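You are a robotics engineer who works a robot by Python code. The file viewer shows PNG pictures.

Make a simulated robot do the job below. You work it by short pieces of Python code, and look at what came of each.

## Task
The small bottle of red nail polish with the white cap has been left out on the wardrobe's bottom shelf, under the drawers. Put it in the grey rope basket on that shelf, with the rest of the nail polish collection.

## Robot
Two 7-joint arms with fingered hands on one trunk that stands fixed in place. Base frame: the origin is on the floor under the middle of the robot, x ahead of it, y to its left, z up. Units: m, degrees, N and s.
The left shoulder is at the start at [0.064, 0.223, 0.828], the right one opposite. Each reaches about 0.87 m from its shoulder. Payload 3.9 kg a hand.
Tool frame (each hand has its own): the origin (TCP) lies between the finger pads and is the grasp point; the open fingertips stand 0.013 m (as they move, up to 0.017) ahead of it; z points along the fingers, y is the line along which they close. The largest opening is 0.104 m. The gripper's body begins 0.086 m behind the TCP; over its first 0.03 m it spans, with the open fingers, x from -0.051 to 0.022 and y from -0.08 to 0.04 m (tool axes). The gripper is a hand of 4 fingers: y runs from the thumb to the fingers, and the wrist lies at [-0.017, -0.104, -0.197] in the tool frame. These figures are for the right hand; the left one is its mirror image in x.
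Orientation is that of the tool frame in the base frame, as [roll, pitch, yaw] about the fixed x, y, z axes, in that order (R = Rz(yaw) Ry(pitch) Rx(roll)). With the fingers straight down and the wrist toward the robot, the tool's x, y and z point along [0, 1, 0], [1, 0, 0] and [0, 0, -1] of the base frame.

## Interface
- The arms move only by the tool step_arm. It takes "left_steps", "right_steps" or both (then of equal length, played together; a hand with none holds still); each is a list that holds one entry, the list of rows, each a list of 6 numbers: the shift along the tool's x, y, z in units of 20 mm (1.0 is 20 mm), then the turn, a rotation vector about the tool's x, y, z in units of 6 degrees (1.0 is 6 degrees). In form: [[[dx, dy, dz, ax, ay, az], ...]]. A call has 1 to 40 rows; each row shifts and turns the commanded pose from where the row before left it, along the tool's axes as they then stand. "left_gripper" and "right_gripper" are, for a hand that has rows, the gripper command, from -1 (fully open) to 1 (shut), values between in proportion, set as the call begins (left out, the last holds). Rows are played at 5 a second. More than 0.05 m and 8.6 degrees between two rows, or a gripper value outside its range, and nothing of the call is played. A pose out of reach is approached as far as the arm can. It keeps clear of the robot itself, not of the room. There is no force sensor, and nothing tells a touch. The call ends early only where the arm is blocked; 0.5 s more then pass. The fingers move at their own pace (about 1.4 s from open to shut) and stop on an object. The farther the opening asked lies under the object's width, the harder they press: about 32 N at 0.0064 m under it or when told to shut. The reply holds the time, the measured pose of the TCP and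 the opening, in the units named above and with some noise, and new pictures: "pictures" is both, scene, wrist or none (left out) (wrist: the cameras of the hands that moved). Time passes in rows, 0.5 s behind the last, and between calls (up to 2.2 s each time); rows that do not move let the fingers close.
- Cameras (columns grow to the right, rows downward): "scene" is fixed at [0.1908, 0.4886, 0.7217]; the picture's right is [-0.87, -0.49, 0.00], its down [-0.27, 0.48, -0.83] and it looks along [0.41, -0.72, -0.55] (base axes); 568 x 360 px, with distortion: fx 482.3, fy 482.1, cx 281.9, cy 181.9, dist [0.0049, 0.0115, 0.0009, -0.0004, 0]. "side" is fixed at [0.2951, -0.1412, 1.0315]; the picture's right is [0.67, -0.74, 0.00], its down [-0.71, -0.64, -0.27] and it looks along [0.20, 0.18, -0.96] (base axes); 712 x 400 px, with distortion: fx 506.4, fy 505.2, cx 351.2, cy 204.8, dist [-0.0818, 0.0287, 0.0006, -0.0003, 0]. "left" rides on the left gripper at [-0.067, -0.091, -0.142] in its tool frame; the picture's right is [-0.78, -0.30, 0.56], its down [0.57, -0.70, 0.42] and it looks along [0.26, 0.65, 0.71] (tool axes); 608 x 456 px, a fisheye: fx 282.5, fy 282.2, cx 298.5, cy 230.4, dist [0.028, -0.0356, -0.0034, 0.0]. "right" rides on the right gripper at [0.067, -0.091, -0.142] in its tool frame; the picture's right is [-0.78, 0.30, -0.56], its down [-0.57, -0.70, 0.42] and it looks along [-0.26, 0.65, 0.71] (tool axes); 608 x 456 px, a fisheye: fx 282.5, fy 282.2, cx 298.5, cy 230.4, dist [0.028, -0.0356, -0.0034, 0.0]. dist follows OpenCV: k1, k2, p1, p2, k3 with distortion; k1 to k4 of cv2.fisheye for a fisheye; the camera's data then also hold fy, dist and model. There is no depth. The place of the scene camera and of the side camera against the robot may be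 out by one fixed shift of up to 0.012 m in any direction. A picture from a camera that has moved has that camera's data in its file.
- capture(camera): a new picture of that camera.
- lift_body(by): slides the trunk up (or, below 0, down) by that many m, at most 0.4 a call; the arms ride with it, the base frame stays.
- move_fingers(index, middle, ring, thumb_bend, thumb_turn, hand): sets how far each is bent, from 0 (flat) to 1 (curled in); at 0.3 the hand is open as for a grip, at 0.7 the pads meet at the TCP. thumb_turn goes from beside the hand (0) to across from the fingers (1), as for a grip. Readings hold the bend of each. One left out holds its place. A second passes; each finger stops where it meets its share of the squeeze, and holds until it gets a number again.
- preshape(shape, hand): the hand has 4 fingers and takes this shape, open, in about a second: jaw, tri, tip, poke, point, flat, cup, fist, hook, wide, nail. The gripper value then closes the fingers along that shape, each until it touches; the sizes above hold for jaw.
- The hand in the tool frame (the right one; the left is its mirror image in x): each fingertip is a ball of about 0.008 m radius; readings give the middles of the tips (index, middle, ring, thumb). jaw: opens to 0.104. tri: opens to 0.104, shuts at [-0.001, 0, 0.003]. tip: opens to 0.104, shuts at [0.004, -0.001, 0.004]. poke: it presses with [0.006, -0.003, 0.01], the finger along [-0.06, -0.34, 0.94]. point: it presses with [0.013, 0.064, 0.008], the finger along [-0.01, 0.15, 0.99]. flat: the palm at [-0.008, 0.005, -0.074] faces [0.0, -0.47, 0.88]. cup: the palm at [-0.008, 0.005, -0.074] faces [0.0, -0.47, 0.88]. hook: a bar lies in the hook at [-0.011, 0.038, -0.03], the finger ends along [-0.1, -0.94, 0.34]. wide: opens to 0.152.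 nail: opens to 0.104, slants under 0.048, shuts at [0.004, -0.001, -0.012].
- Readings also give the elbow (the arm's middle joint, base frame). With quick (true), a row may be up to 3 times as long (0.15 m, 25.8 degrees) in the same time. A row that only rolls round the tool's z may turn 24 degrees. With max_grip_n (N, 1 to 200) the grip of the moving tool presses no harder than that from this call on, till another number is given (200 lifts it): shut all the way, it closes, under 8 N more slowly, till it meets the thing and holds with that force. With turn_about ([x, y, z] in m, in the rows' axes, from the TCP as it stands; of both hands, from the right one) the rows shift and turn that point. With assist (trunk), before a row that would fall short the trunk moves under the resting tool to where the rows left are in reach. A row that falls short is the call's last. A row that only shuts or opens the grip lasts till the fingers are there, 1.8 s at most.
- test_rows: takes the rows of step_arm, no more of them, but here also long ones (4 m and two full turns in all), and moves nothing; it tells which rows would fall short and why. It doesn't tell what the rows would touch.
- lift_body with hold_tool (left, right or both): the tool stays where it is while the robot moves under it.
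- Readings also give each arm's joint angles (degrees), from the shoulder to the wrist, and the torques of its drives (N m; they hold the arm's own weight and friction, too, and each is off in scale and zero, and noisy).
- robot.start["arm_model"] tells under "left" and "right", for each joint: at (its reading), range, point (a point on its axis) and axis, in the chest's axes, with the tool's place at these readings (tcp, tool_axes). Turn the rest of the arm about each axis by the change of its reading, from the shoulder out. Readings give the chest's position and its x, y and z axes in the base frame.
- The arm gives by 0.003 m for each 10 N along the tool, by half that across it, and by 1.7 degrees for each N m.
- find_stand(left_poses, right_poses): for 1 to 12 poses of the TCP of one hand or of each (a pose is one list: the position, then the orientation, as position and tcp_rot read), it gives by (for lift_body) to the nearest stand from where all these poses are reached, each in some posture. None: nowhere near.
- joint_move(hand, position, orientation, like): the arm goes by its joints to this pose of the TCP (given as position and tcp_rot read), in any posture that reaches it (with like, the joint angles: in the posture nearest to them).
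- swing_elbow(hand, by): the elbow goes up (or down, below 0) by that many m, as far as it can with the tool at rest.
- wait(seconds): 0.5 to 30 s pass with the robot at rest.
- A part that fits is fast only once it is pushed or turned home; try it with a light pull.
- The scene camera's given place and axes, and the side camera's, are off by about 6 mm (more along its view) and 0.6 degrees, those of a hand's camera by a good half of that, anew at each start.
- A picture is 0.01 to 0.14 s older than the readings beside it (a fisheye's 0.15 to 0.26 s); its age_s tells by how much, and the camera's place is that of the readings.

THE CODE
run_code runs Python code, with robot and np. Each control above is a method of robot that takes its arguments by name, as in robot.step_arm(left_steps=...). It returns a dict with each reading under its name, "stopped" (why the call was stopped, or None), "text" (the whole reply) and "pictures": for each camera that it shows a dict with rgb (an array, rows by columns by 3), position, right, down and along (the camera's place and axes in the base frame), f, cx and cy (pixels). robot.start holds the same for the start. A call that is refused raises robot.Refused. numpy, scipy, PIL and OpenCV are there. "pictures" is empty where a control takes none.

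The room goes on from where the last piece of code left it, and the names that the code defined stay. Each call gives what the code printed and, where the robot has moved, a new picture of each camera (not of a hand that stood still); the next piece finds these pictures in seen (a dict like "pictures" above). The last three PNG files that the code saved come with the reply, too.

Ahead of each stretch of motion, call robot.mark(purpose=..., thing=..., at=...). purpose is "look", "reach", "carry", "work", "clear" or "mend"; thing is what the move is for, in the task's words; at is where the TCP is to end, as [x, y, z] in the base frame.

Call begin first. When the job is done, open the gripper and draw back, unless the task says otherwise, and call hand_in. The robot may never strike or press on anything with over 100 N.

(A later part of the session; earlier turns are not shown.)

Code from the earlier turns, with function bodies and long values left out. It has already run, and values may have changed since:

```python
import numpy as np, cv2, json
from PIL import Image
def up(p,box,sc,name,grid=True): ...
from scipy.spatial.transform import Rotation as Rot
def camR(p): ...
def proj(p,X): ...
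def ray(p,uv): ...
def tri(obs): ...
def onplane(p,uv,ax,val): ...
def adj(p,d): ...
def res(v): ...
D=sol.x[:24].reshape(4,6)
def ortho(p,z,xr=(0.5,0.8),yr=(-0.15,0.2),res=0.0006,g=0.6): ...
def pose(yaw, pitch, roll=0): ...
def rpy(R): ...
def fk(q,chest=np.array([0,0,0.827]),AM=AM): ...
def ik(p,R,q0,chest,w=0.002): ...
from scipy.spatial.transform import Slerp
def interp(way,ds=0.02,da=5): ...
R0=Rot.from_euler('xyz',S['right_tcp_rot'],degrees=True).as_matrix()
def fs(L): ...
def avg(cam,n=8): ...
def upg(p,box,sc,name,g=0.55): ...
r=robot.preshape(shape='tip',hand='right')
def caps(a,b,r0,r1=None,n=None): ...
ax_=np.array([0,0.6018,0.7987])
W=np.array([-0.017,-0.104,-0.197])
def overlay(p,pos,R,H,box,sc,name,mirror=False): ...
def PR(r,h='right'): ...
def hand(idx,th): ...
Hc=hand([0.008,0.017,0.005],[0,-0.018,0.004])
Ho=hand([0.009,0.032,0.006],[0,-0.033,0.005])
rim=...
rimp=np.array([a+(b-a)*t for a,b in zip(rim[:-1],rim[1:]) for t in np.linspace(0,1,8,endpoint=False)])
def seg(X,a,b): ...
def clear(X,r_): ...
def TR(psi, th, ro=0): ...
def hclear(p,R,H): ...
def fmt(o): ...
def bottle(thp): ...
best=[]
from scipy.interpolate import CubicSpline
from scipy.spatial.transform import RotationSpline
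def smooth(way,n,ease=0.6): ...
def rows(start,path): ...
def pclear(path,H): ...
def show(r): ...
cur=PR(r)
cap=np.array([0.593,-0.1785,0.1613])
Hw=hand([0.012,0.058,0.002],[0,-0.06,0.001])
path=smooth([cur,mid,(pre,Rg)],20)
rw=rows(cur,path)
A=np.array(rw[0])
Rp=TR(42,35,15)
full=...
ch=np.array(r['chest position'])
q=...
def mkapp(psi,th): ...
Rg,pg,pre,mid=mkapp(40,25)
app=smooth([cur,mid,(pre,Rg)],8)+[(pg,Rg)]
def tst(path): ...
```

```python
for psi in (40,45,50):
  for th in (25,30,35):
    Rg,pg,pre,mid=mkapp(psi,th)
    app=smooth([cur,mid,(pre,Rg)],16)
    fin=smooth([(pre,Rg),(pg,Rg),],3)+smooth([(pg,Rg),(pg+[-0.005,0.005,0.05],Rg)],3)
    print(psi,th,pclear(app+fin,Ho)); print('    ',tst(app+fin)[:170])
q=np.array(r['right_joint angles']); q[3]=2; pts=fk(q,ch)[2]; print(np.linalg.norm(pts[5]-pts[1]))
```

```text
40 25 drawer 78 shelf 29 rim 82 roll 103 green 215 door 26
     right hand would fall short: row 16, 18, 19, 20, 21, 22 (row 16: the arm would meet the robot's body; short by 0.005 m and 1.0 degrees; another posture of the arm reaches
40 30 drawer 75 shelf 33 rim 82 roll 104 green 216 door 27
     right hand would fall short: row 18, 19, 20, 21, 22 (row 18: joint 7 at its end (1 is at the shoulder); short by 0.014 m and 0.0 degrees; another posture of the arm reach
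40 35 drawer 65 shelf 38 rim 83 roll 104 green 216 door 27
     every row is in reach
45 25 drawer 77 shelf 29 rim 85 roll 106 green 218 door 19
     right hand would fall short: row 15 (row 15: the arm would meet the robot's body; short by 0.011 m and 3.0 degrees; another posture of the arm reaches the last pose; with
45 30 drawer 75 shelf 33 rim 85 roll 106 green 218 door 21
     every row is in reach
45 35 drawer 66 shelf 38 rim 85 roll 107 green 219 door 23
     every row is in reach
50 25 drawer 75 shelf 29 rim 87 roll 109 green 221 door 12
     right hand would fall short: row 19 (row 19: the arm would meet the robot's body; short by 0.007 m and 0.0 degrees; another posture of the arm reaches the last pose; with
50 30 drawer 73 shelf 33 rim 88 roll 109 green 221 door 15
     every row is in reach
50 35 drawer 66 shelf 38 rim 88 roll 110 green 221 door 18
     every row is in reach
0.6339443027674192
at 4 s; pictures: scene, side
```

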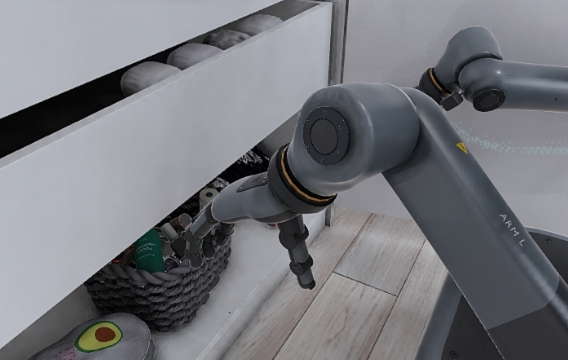

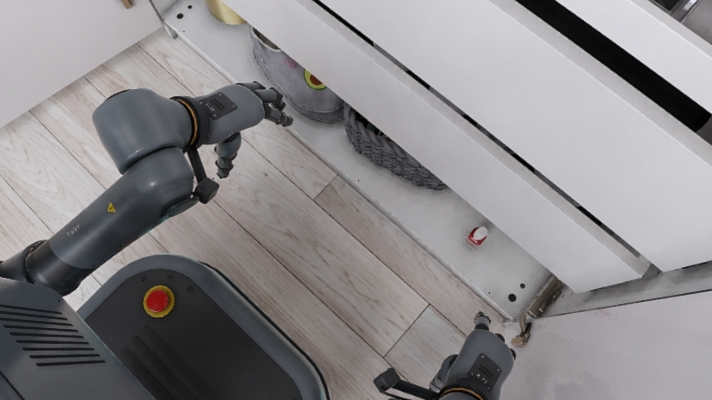

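```python
Rg,pg,pre,mid=mkapp(46,31)
sl=Slerp([0,1],Rot.from_matrix([cur[1],Rg]))
mid=(np.array([0.465,-0.207,0.23]),sl(0.52).as_matrix())
app=smooth([cur,mid,(pre,Rg)],16)
q=np.array(r['right_joint angles'])
for p,R in app:
    q,e=ik(p,R,q,ch); pts=fk(q,ch)[2]; print(p.round(3),'door',round(hclear(p,R,Ho)['door']*1000),pts[3].round(3),pts[5].round(3))
print(tst(app+[(pg,Rg)]))
for psi in (50,55,60):
  for th in (18,22):
    way=[(pg,Rg),(np.array([0.568,-0.16,0.215]),TR((46+psi)/2,31,0)),(np.array([0.555,-0.06,0.275]),TR(psi,th+5,5)),(np.array([0.58,0.03,0.278]),TR(psi,th,12)),(np.array([0.62,0.06,0.272]),TR(psi,th,15)),(np.array([0.628,0.062,0.231]),TR(psi,35,15))]
    cp=smooth(way,22,0)
    print(psi,th,pclear(cp,Hc)); print('    ',tst(app+[(pg,Rg)]+cp)[:200])
```

```text
[ 0.399 -0.261  0.262] door 28 [-0.039 -0.389  0.435] [ 0.291 -0.282  0.457]
[ 0.404 -0.254  0.26 ] door 30 [-0.04  -0.381  0.429] [ 0.293 -0.28   0.451]
[ 0.412 -0.246  0.256] door 32 [-0.04  -0.37   0.422] [ 0.295 -0.278  0.443]
[ 0.421 -0.237  0.252] door 35 [-0.041 -0.357  0.414] [ 0.297 -0.276  0.434]
[ 0.431 -0.228  0.248] door 37 [-0.042 -0.341  0.406] [ 0.299 -0.273  0.422]
[ 0.442 -0.219  0.242] door 39 [-0.042 -0.324  0.398] [ 0.302 -0.27   0.408]
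[ 0.454 -0.212  0.236] door 41 [-0.04  -0.306  0.391] [ 0.306 -0.268  0.393]
[ 0.467 -0.206  0.229] door 41 [-0.036 -0.288  0.385] [ 0.311 -0.266  0.376]
[ 0.481 -0.203  0.221] door 39 [-0.03  -0.272  0.379] [ 0.317 -0.265  0.358]
[ 0.496 -0.202  0.212] door 36 [-0.022 -0.258  0.374] [ 0.324 -0.265  0.341]
[ 0.51  -0.203  0.204] door 33 [-0.012 -0.246  0.37 ] [ 0.332 -0.265  0.323]
[ 0.524 -0.204  0.196] door 29 [-0.001 -0.237  0.367] [ 0.34  -0.265  0.306]
[ 0.537 -0.206  0.188] door 25 [ 0.01  -0.229  0.364] [ 0.348 -0.266  0.291]
[ 0.548 -0.208  0.181] door 23 [ 0.02  -0.223  0.362] [ 0.355 -0.266  0.278]
[ 0.557 -0.21   0.176] door 21 [ 0.029 -0.219  0.361] [ 0.361 -0.266  0.267]
[ 0.563 -0.211  0.172] door 21 [ 0.035 -0.216  0.36 ] [ 0.365 -0.266  0.259]
every row is in reach
50 18 drawer 12 shelf 53 rim 8 roll 11 green 37 door 53
     right hand would fall short: row 32, 33, 34 (row 32: joint 7 at its end (1 is at the shoulder); short by 0.018 m and 2.0 degrees; another posture of the arm reaches the last pose; with assist the robo
50 22 drawer 7 shelf 52 rim 8 roll 11 green 37 door 52
     right hand would fall short: row 30 (row 30: the arm would meet the robot's body; short by 0.015 m and 1.0 degrees; another posture of the arm reaches the last pose; with assist the robot looks for a 
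55 18 drawer 11 shelf 52 rim 9 roll 7 green 38 door 52
     right hand would fall short: row 31, 32, 33, 34 (row 31: the arm would meet the robot's body; short by 0.014 m and 1.0 degrees; another posture of the arm reaches the last pose; with assist the robot 
55 22 drawer 6 shelf 52 rim 9 roll 7 green 38 door 52
     right hand would fall short: row 32, 35 (row 32: the arm would meet the robot's body; short by 0.016 m and 1.0 degrees; another posture of the arm reaches the last pose; with assist the robot looks fo
60 18 drawer 10 shelf 51 rim 11 roll 5 green 38 door 51
     right hand would fall short: row 34, 35, 36, 37, 38, 39 (row 34: the arm would meet the robot's body; short by 0.013 m and 1.0 degrees; another posture of the arm reaches the last pose; with assist th
60 22 drawer 5 shelf 51 rim 11 roll 5 green 38 door 51
     right hand would fall short: row 34, 35 (row 34: the arm would meet the robot's body; short by 0.005 m and 0.0 degrees; another posture of the arm reaches the last pose; with assist the robot looks fo
at 4 s; pictures: scene, side
```

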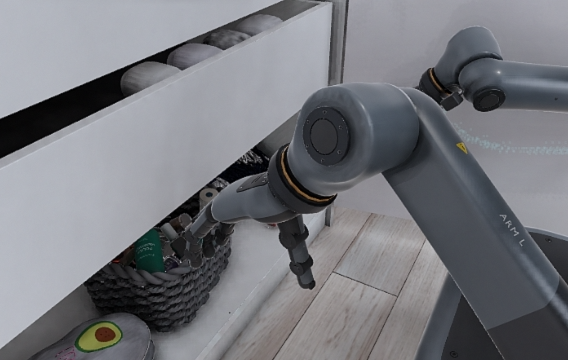

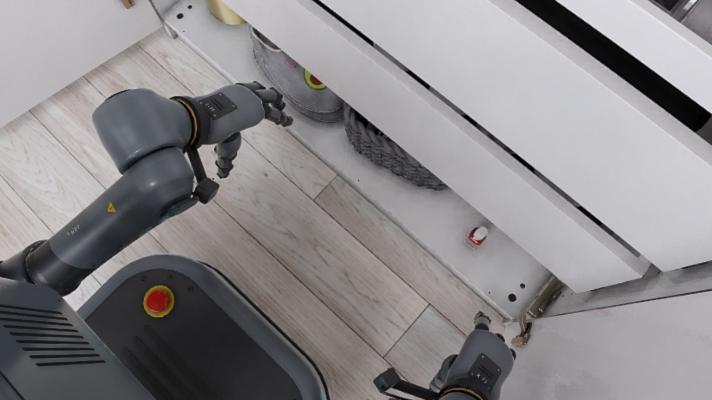

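```python
robot.mark(purpose="reach",thing="small bottle of red nail polish",at=[float(v) for v in pg.round(3)])
r=robot.step_arm(right_steps=rows(cur,app),right_gripper=-0.1); show(r); print(pre,rpy(Rg))
```

```text
{'stopped': None, 'time': 7.5, 'right_position': [0.5628, -0.2099, 0.1728], 'right_tcp_rot': [-179.7, -59.1, 45.6], 'right_finger_gap': 0.0575, 'right_shape': 'tip', 'right_bend': [0.49, 0.93, 0.95, 0.47, 1.0], 'right_fingertips': [[0.0109, 0.0351, 0.0039], [-0.0104, -0.0024, -0.0458], [-0.0295, -0.0067, -0.054], [-0.0001, -0.0372, 0.0029]], 'right_joint angles': [-12.8, 1.0, -7.2, 91.4, 4.4, -13.5, 65.4], 'right_joint torques': [3.64, 0.06, -0.51, 9.65, -1.13, 1.28, -0.01], 'right_elbow': [0.0331, -0.2247, 0.3586], "right joints allow a turn about the tool's z of": [10.0, 0.0], 'chest position': [-0.0, 0.0006, 0.6473]}
[ 0.5631 -0.2109  0.1721] [180. -59.  46.]
at 7 s; pictures: scene, right, side
```

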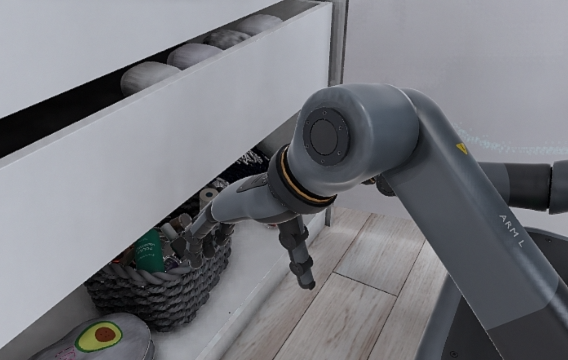

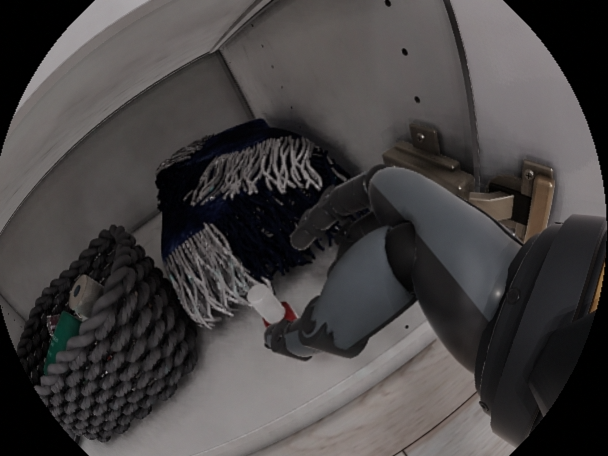

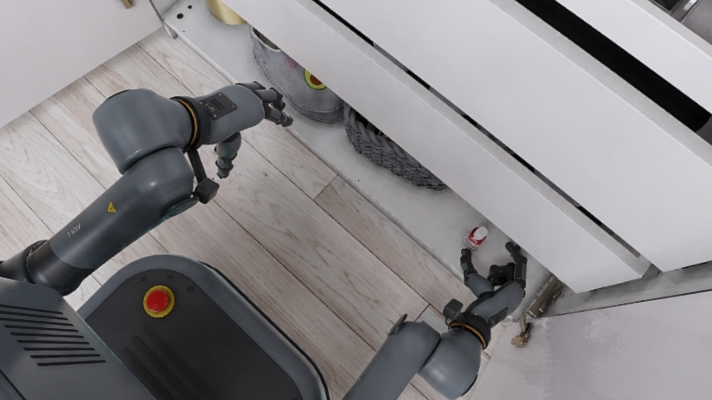

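```python
def adjR(p,R):
    M=R@R0.T; return adj(p,np.r_[M@D[2,:3],M@D[2,3:]])
def marks(p,pts,box,sc,name,g=0.7):
    upg(p,box,sc,name,g); im=np.array(Image.open(name))
    for X,r_,col in pts:
        u,v=proj(p,X)[0]; d=np.linalg.norm(X-p['position']); c=(int((u-box[0]+.5)*sc),int((v-box[1]+.5)*sc))
        cv2.circle(im,c,2,col,-1)
        if r_: cv2.circle(im,c,int(r_/d*p['f']*sc),col,1)
    Image.fromarray(im).save(name)
cur=PR(r)
R2=adjR(avg('right',4),cur[1]); S2=adj(avg('side',4),D[1]); L2=adj(avg('left',4),D[3])
tips=np.array(r['right_fingertips'])@cur[1].T+cur[0]
pts=[(tips[0],0.008,(0,255,0)),(tips[3],0.008,(0,255,0)),(cap,0.009,(0,0,255)),(cap-[0,0,0.03],0,(0,0,255))]
marks(R2,pts,(220,200,360,370),7,'a.png'); marks(S2,pts,(440,210,550,310),10,'b.png'); marks(L2,pts,(470,70,590,170),9,'c.png')
```

```text
at 7 s; pictures: a.png, b.png, c.png
```

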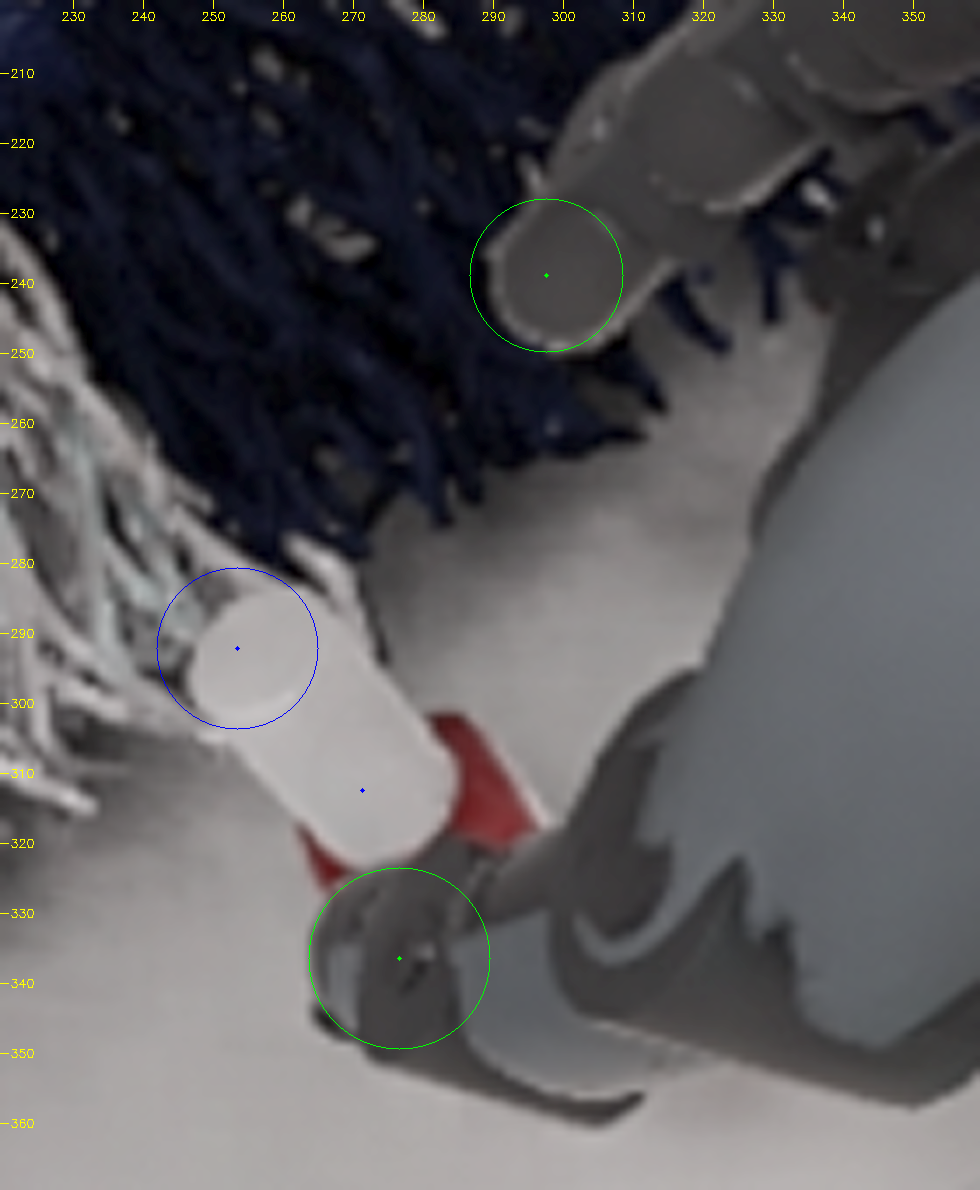

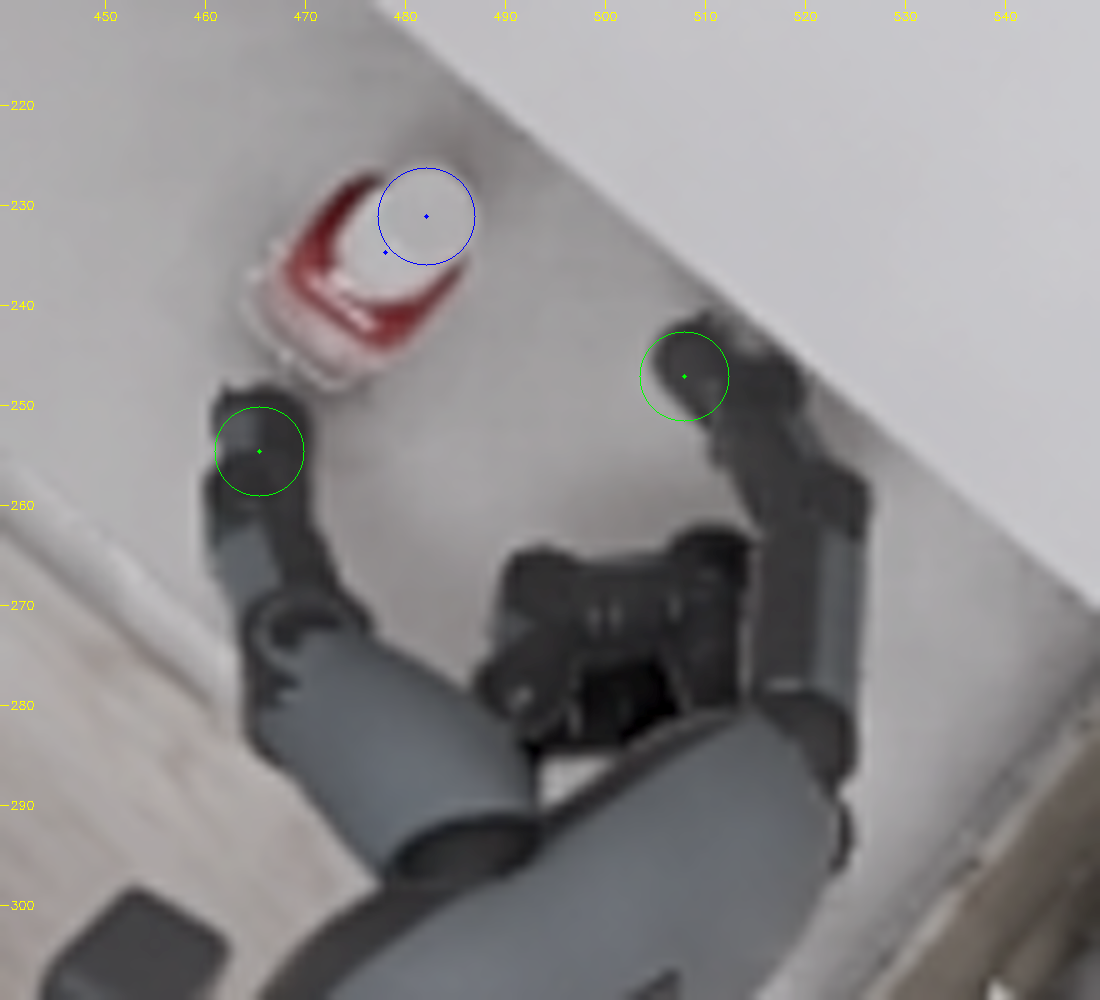

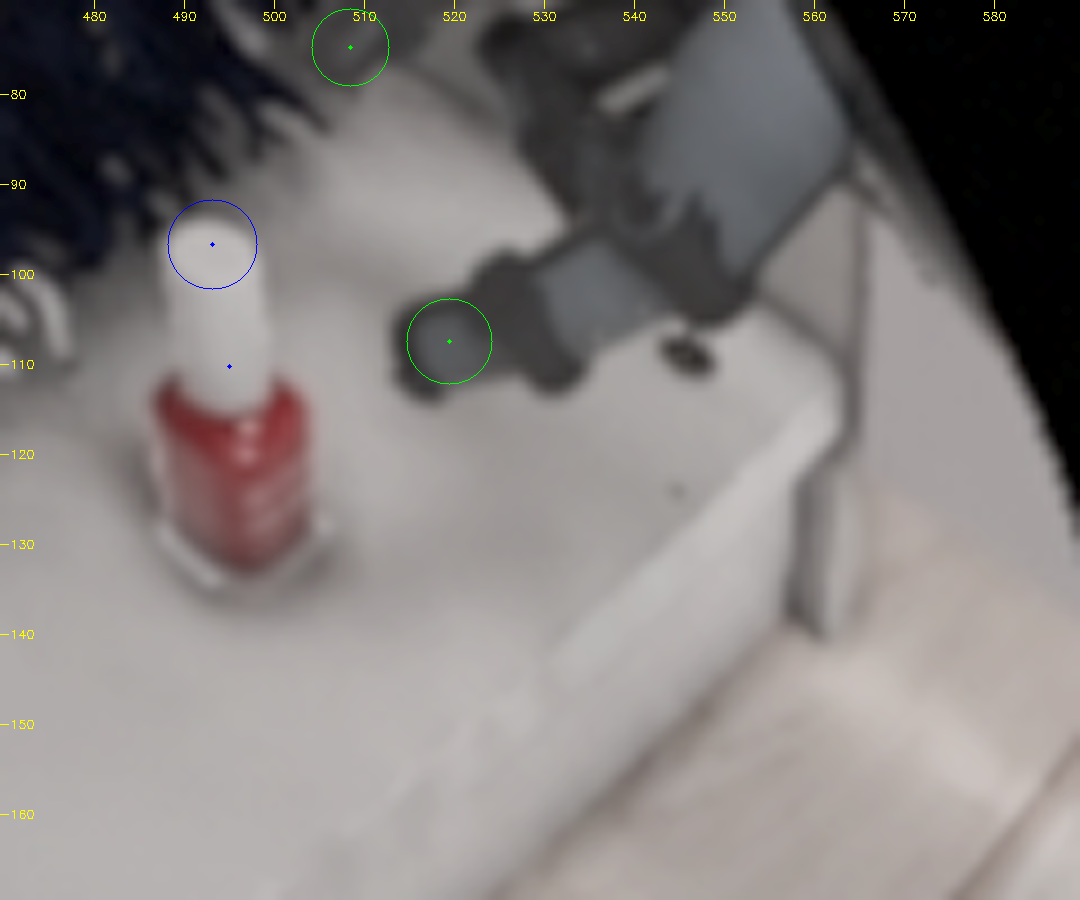

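```python
hd=np.array([np.cos(np.radians(46)),np.sin(np.radians(46)),0])
cap2=cap-0.002*hd
pg=cap2-[0,0,0.0125]-Rg@np.array([0.004,-0.0005,0.004])
path=smooth([cur,(pg,Rg)],5)
t=robot.test_rows(right_steps=rows(cur,path))['text']; print(t)
if t.startswith('every'):
    robot.mark(purpose="reach",thing="small bottle of red nail polish",at=[float(v) for v in pg.round(3)])
    r=robot.step_arm(right_steps=rows(cur,path)); show(r); print(pg)
    cur=PR(r)
    R3=adjR(avg('right',2),cur[1]); S3=adj(avg('side',4),D[1]); L3=adj(avg('left',4),D[3])
    tips=np.array(r['right_fingertips'])@cur[1].T+cur[0]
    pts=[(tips[0],0.008,(0,255,0)),(tips[3],0.008,(0,255,0)),((tips[0]+tips[3])/2,0,(255,0,0)),(cap,0.009,(0,0,255)),(cap-[0,0,0.0125],0,(0,0,255))]
    marks(R3,pts,(220,200,360,370),6,'a.png'); marks(S3,pts,(440,200,550,300),8,'b.png'); marks(L3,pts,(460,70,560,160),9,'c.png')
```

```text
every row is in reach
right fingertips at the last pose, as now bent (base frame): [[0.619, -0.203, 0.154], [0.554, -0.216, 0.162], [0.54, -0.225, 0.15], [0.563, -0.158, 0.146]]
{'stopped': None, 'time': 9.3, 'right_position': [0.588, -0.1836, 0.1479], 'right_tcp_rot': [179.7, -59.1, 46.2], 'right_finger_gap': 0.0575, 'right_shape': 'tip', 'right_bend': [0.49, 0.93, 0.95, 0.47, 1.0], 'right_fingertips': [[0.0109, 0.0351, 0.0039], [-0.0104, -0.0024, -0.0458], [-0.0295, -0.0067, -0.054], [-0.0001, -0.0372, 0.0029]], 'right_joint angles': [-6.3, -6.4, -2.1, 82.5, 10.2, -11.5, 52.2], 'right_joint torques': [5.25, -1.59, -1.34, 9.94, -1.25, 1.23, -0.02], 'right_elbow': [0.067, -0.1908, 0.358], "right joints allow a turn about the tool's z of": [0.0, 0.0], 'chest position': [-0.0, 0.0006, 0.6474]}
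[ 0.5882 -0.1842  0.1474]
at 9 s; pictures: scene, right, side, a.png, b.png, c.png
```

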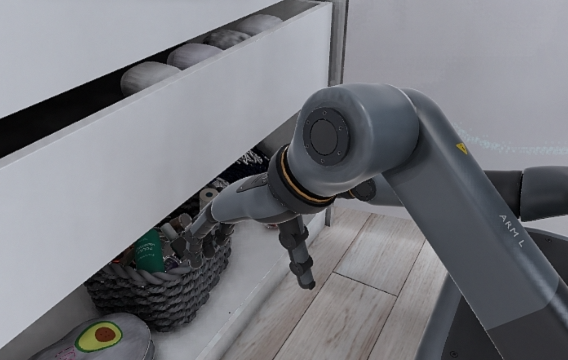

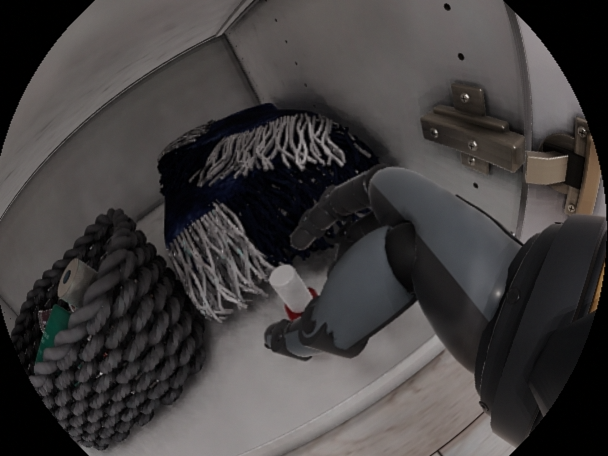

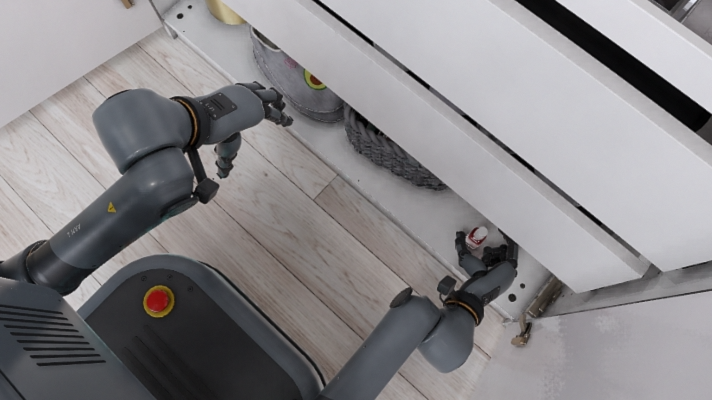

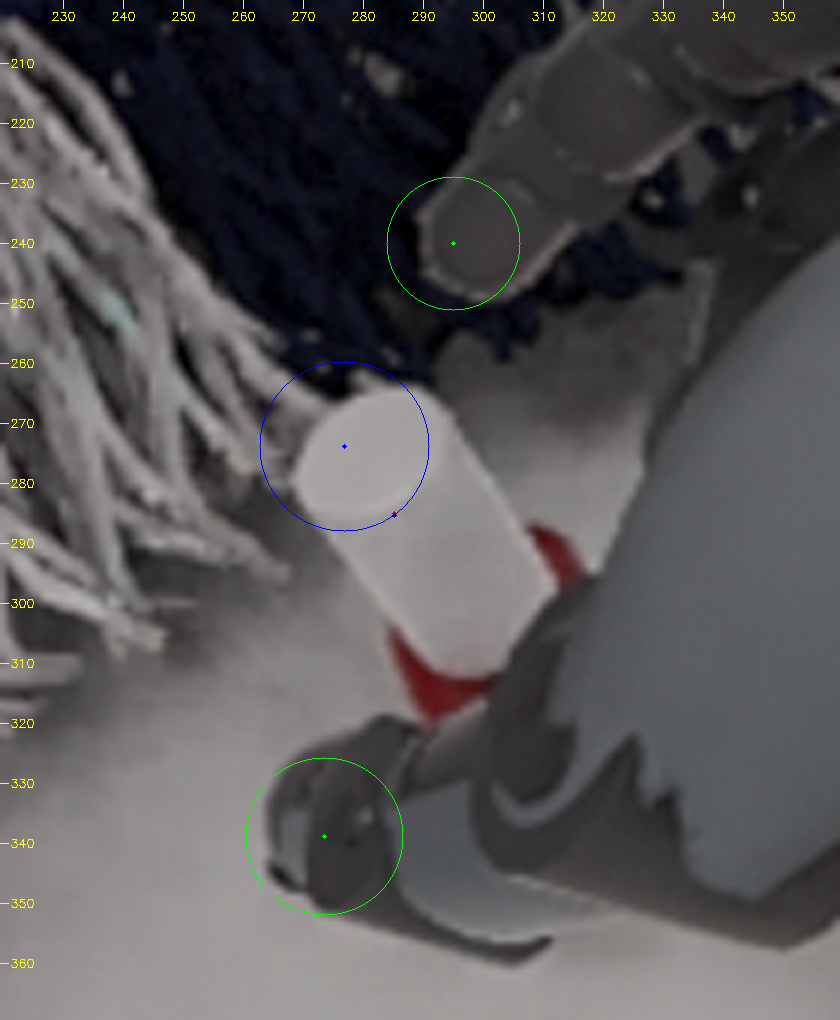

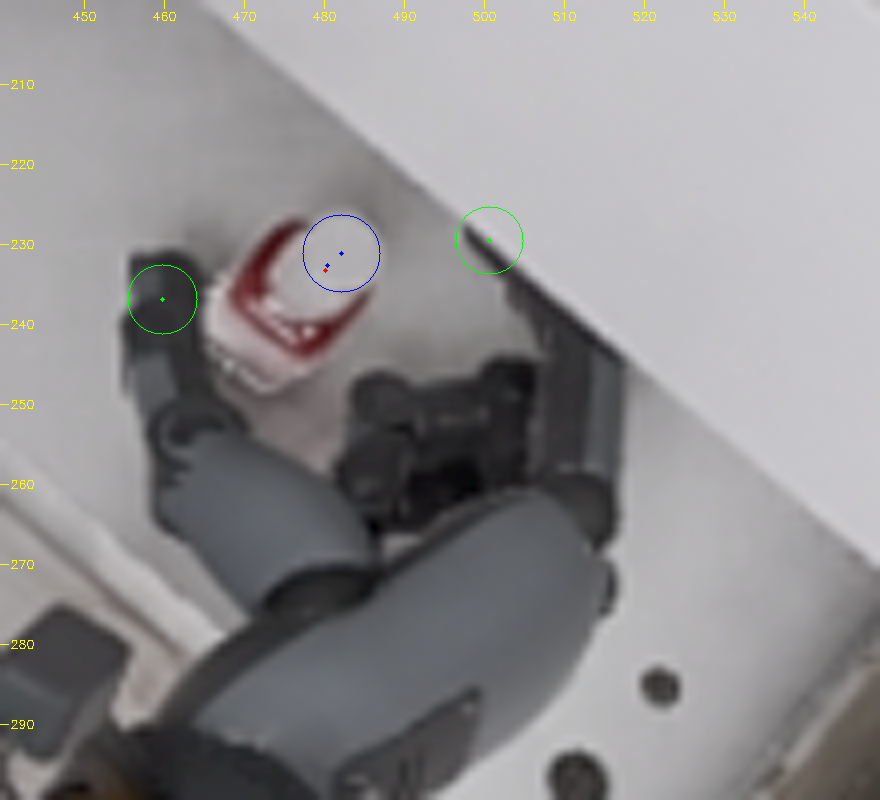

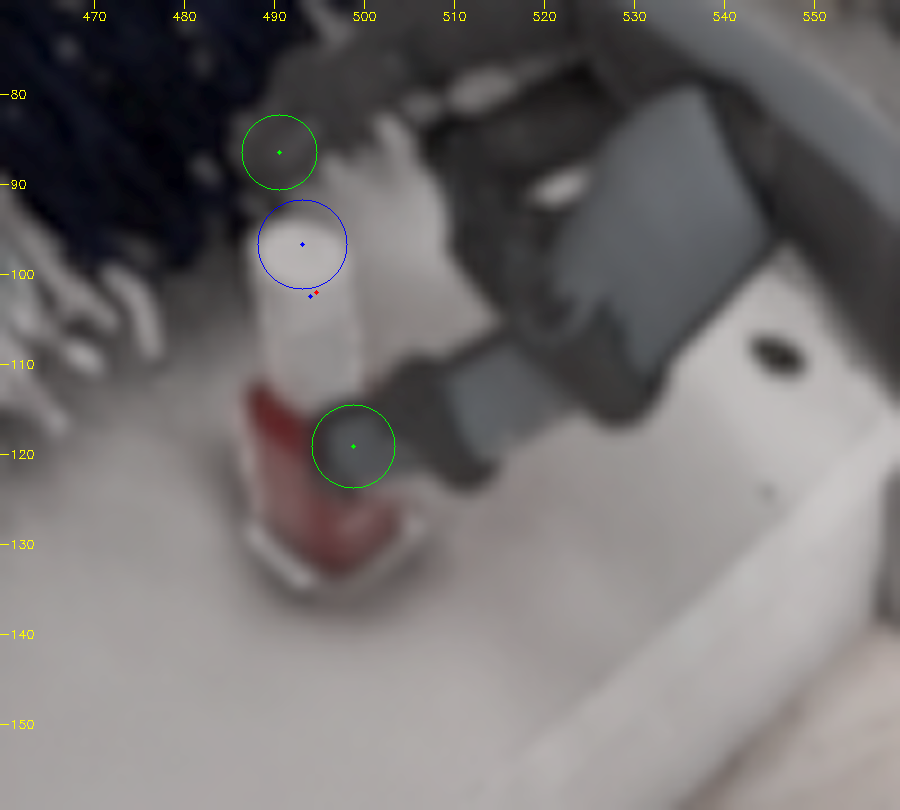

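```python
r=robot.step_arm(right_steps=[[[0,0,0,0,0,0]]],right_gripper=1,max_grip_n=10); show(r)
cur=PR(r)
R4=adjR(avg('right',2),cur[1]); L4=adj(avg('left',4),D[3])
upg(R4,(220,200,360,370),6,'a.png',0.7); upg(L4,(460,70,560,160),9,'b.png',0.7)
```

```text
{'stopped': None, 'time': 11.8, 'right_position': [0.5879, -0.1835, 0.1483], 'right_tcp_rot': [-179.8, -58.9, 45.9], 'right_finger_gap': 0.0136, 'right_shape': 'tip', 'right_bend': [0.68, 0.96, 0.98, 0.63, 1.0], 'right_fingertips': [[0.0084, 0.0108, 0.0041], [-0.0111, -0.0034, -0.0507], [-0.0305, -0.0067, -0.0597], [0.0003, -0.0169, 0.0027]], 'right_joint angles': [-6.4, -6.4, -2.1, 82.6, 10.1, -11.7, 52.2], 'right_joint torques': [4.87, -1.33, -1.37, 9.88, -1.15, 1.15, -0.02], 'right_elbow': [0.067, -0.1908, 0.358], "right joints allow a turn about the tool's z of": [0.0, 0.0], 'chest position': [-0.0001, 0.0006, 0.6474]}
at 12 s; pictures: scene, right, side, a.png, b.png
```

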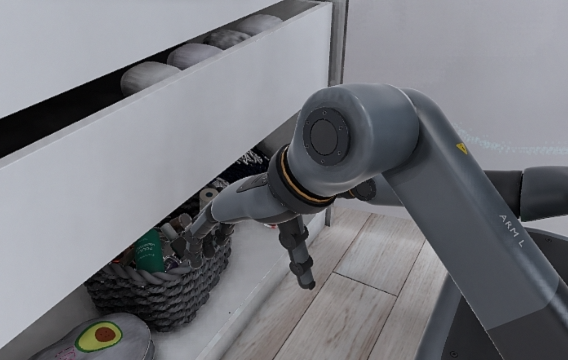

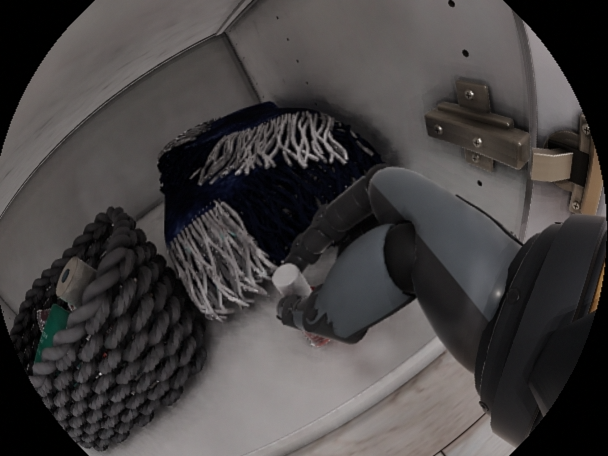

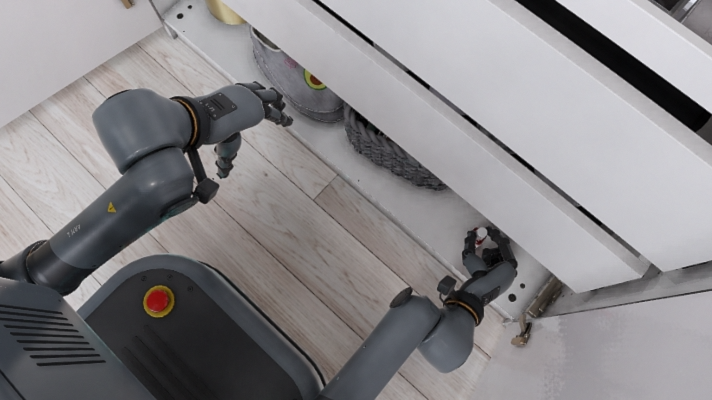

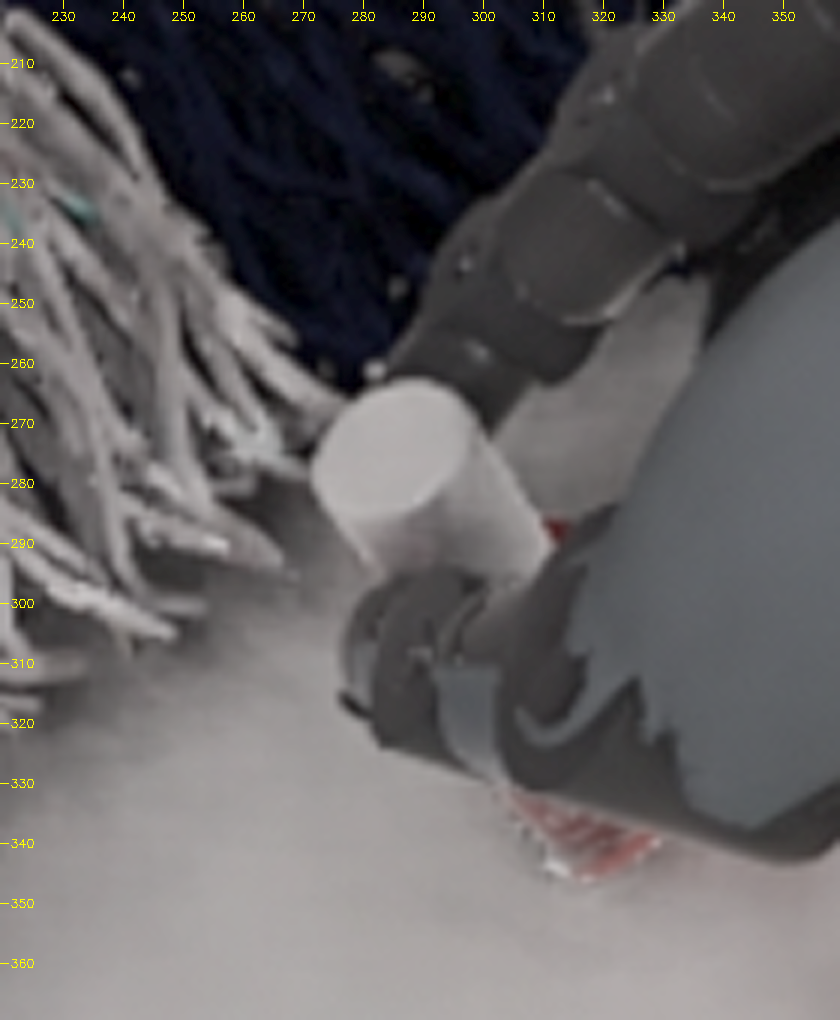

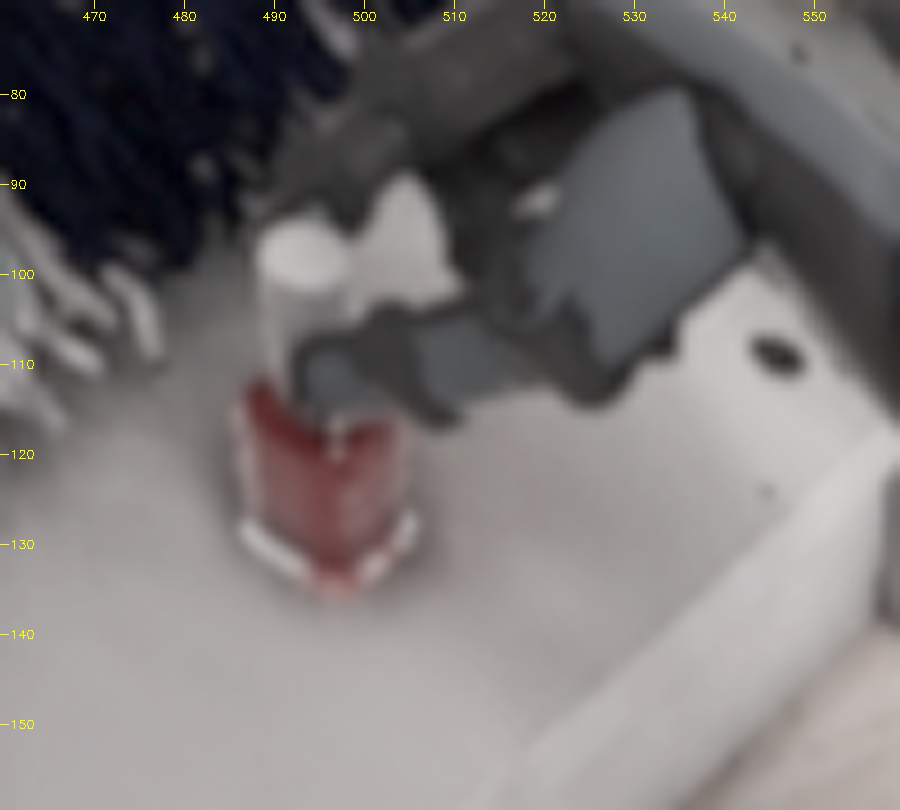

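```python
Hc=hand(r['right_fingertips'][0],r['right_fingertips'][3])
grasp=cur
botT=cur[1].T@(np.array([cap2[0],cap2[1],0.0875])-cur[0]); capT=cur[1].T@(cap2-cur[0]); print(botT,capT)
o=hclear(cur[0]+[0,0,0.07],cur[1],Hc); print(fmt(o))
if o['drawer']>0.02:
    robot.mark(purpose="carry",thing="small bottle of red nail polish",at=[0.63,0.06,0.232])
    r=robot.lift_body(by=0.07); show(r); cur=PR(r)
```

```text
[-0.0494  0.0003  0.0358] [ 0.0138  0.0002 -0.0023]
drawer 54 shelf 103 rim 95 roll 116 green 231 door 48
{'stopped': None, 'time': 13.2, 'right_position': [0.5875, -0.1845, 0.2164], 'right_tcp_rot': [180.0, -58.9, 46.0], 'right_finger_gap': 0.0122, 'right_shape': 'tip', 'right_bend': [0.68, 1.0, 1.0, 0.64, 1.0], 'right_fingertips': [[0.0084, 0.0108, 0.0041], [-0.0114, -0.0028, -0.0571], [-0.0302, -0.0035, -0.0646], [-0.0023, -0.0168, 0.0033]], 'right_joint angles': [-6.3, -7.0, -1.4, 82.8, 11.8, -12.0, 49.8], 'right_joint torques': [4.97, -1.51, -1.69, 10.64, -1.19, 1.19, 0.09], 'right_elbow': [0.0685, -0.1844, 0.4308], 'chest position': [-0.0002, 0.0002, 0.717]}
at 13 s; pictures: scene, right, left, side
```

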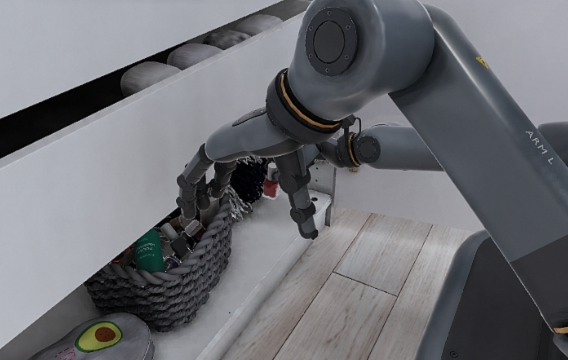

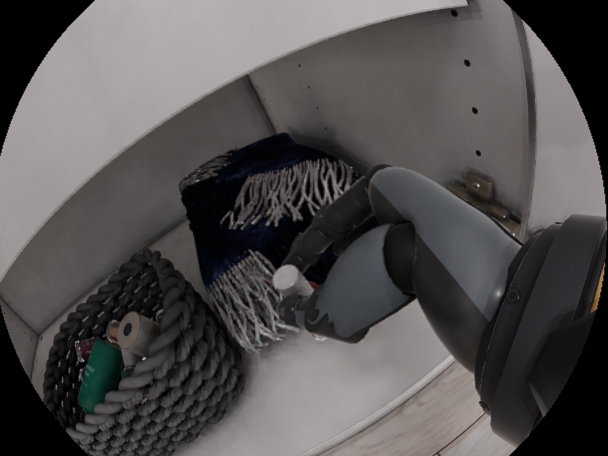

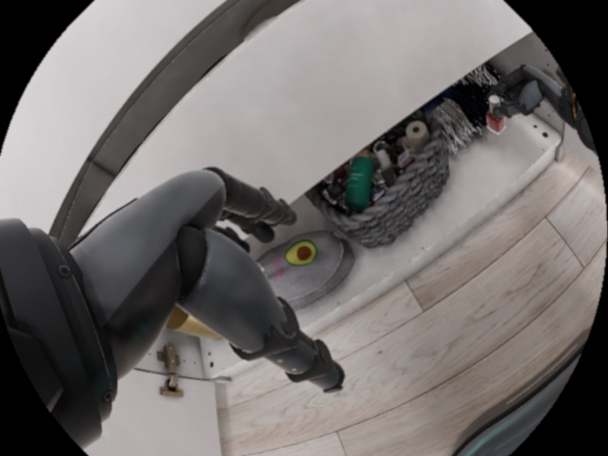

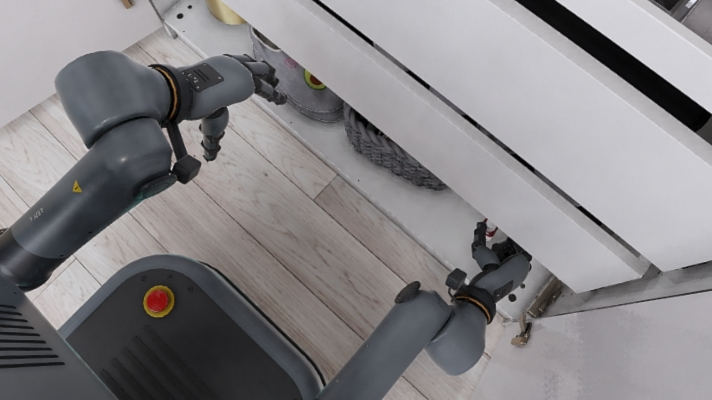

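```python
R5=adjR(avg('right',4),cur[1]); L5=adj(avg('left',6),D[3]); Sc5=adj(avg('scene',4),D[0])
x=robot.capture(camera='right'); print({k:v for k,v in x.items() if k in('time','right_fingertips','right_finger_gap','right_bend')})
pts=[(cur[0]+cur[1]@botT,0.0135,(0,255,0)),(cur[0]+cur[1]@capT,0.0085,(0,0,255))]
marks(R5,pts,(220,200,360,370),5,'a.png'); marks(L5,pts,(460,60,560,160),7,'b.png'); marks(Sc5,pts,(240,130,310,210),9,'d.png')
a=[np.array(Image.open(n)) for n in('a.png','b.png','d.png')]; Image.fromarray(np.hstack([i[:700] for i in a])).save('a.png')
upg(L5,(300,100,455,255),8,'b.png')
upg(R5,(30,240,250,456),5,'c.png')
```

```text
{}
at 13 s; pictures: d.png, b.png, c.png
```

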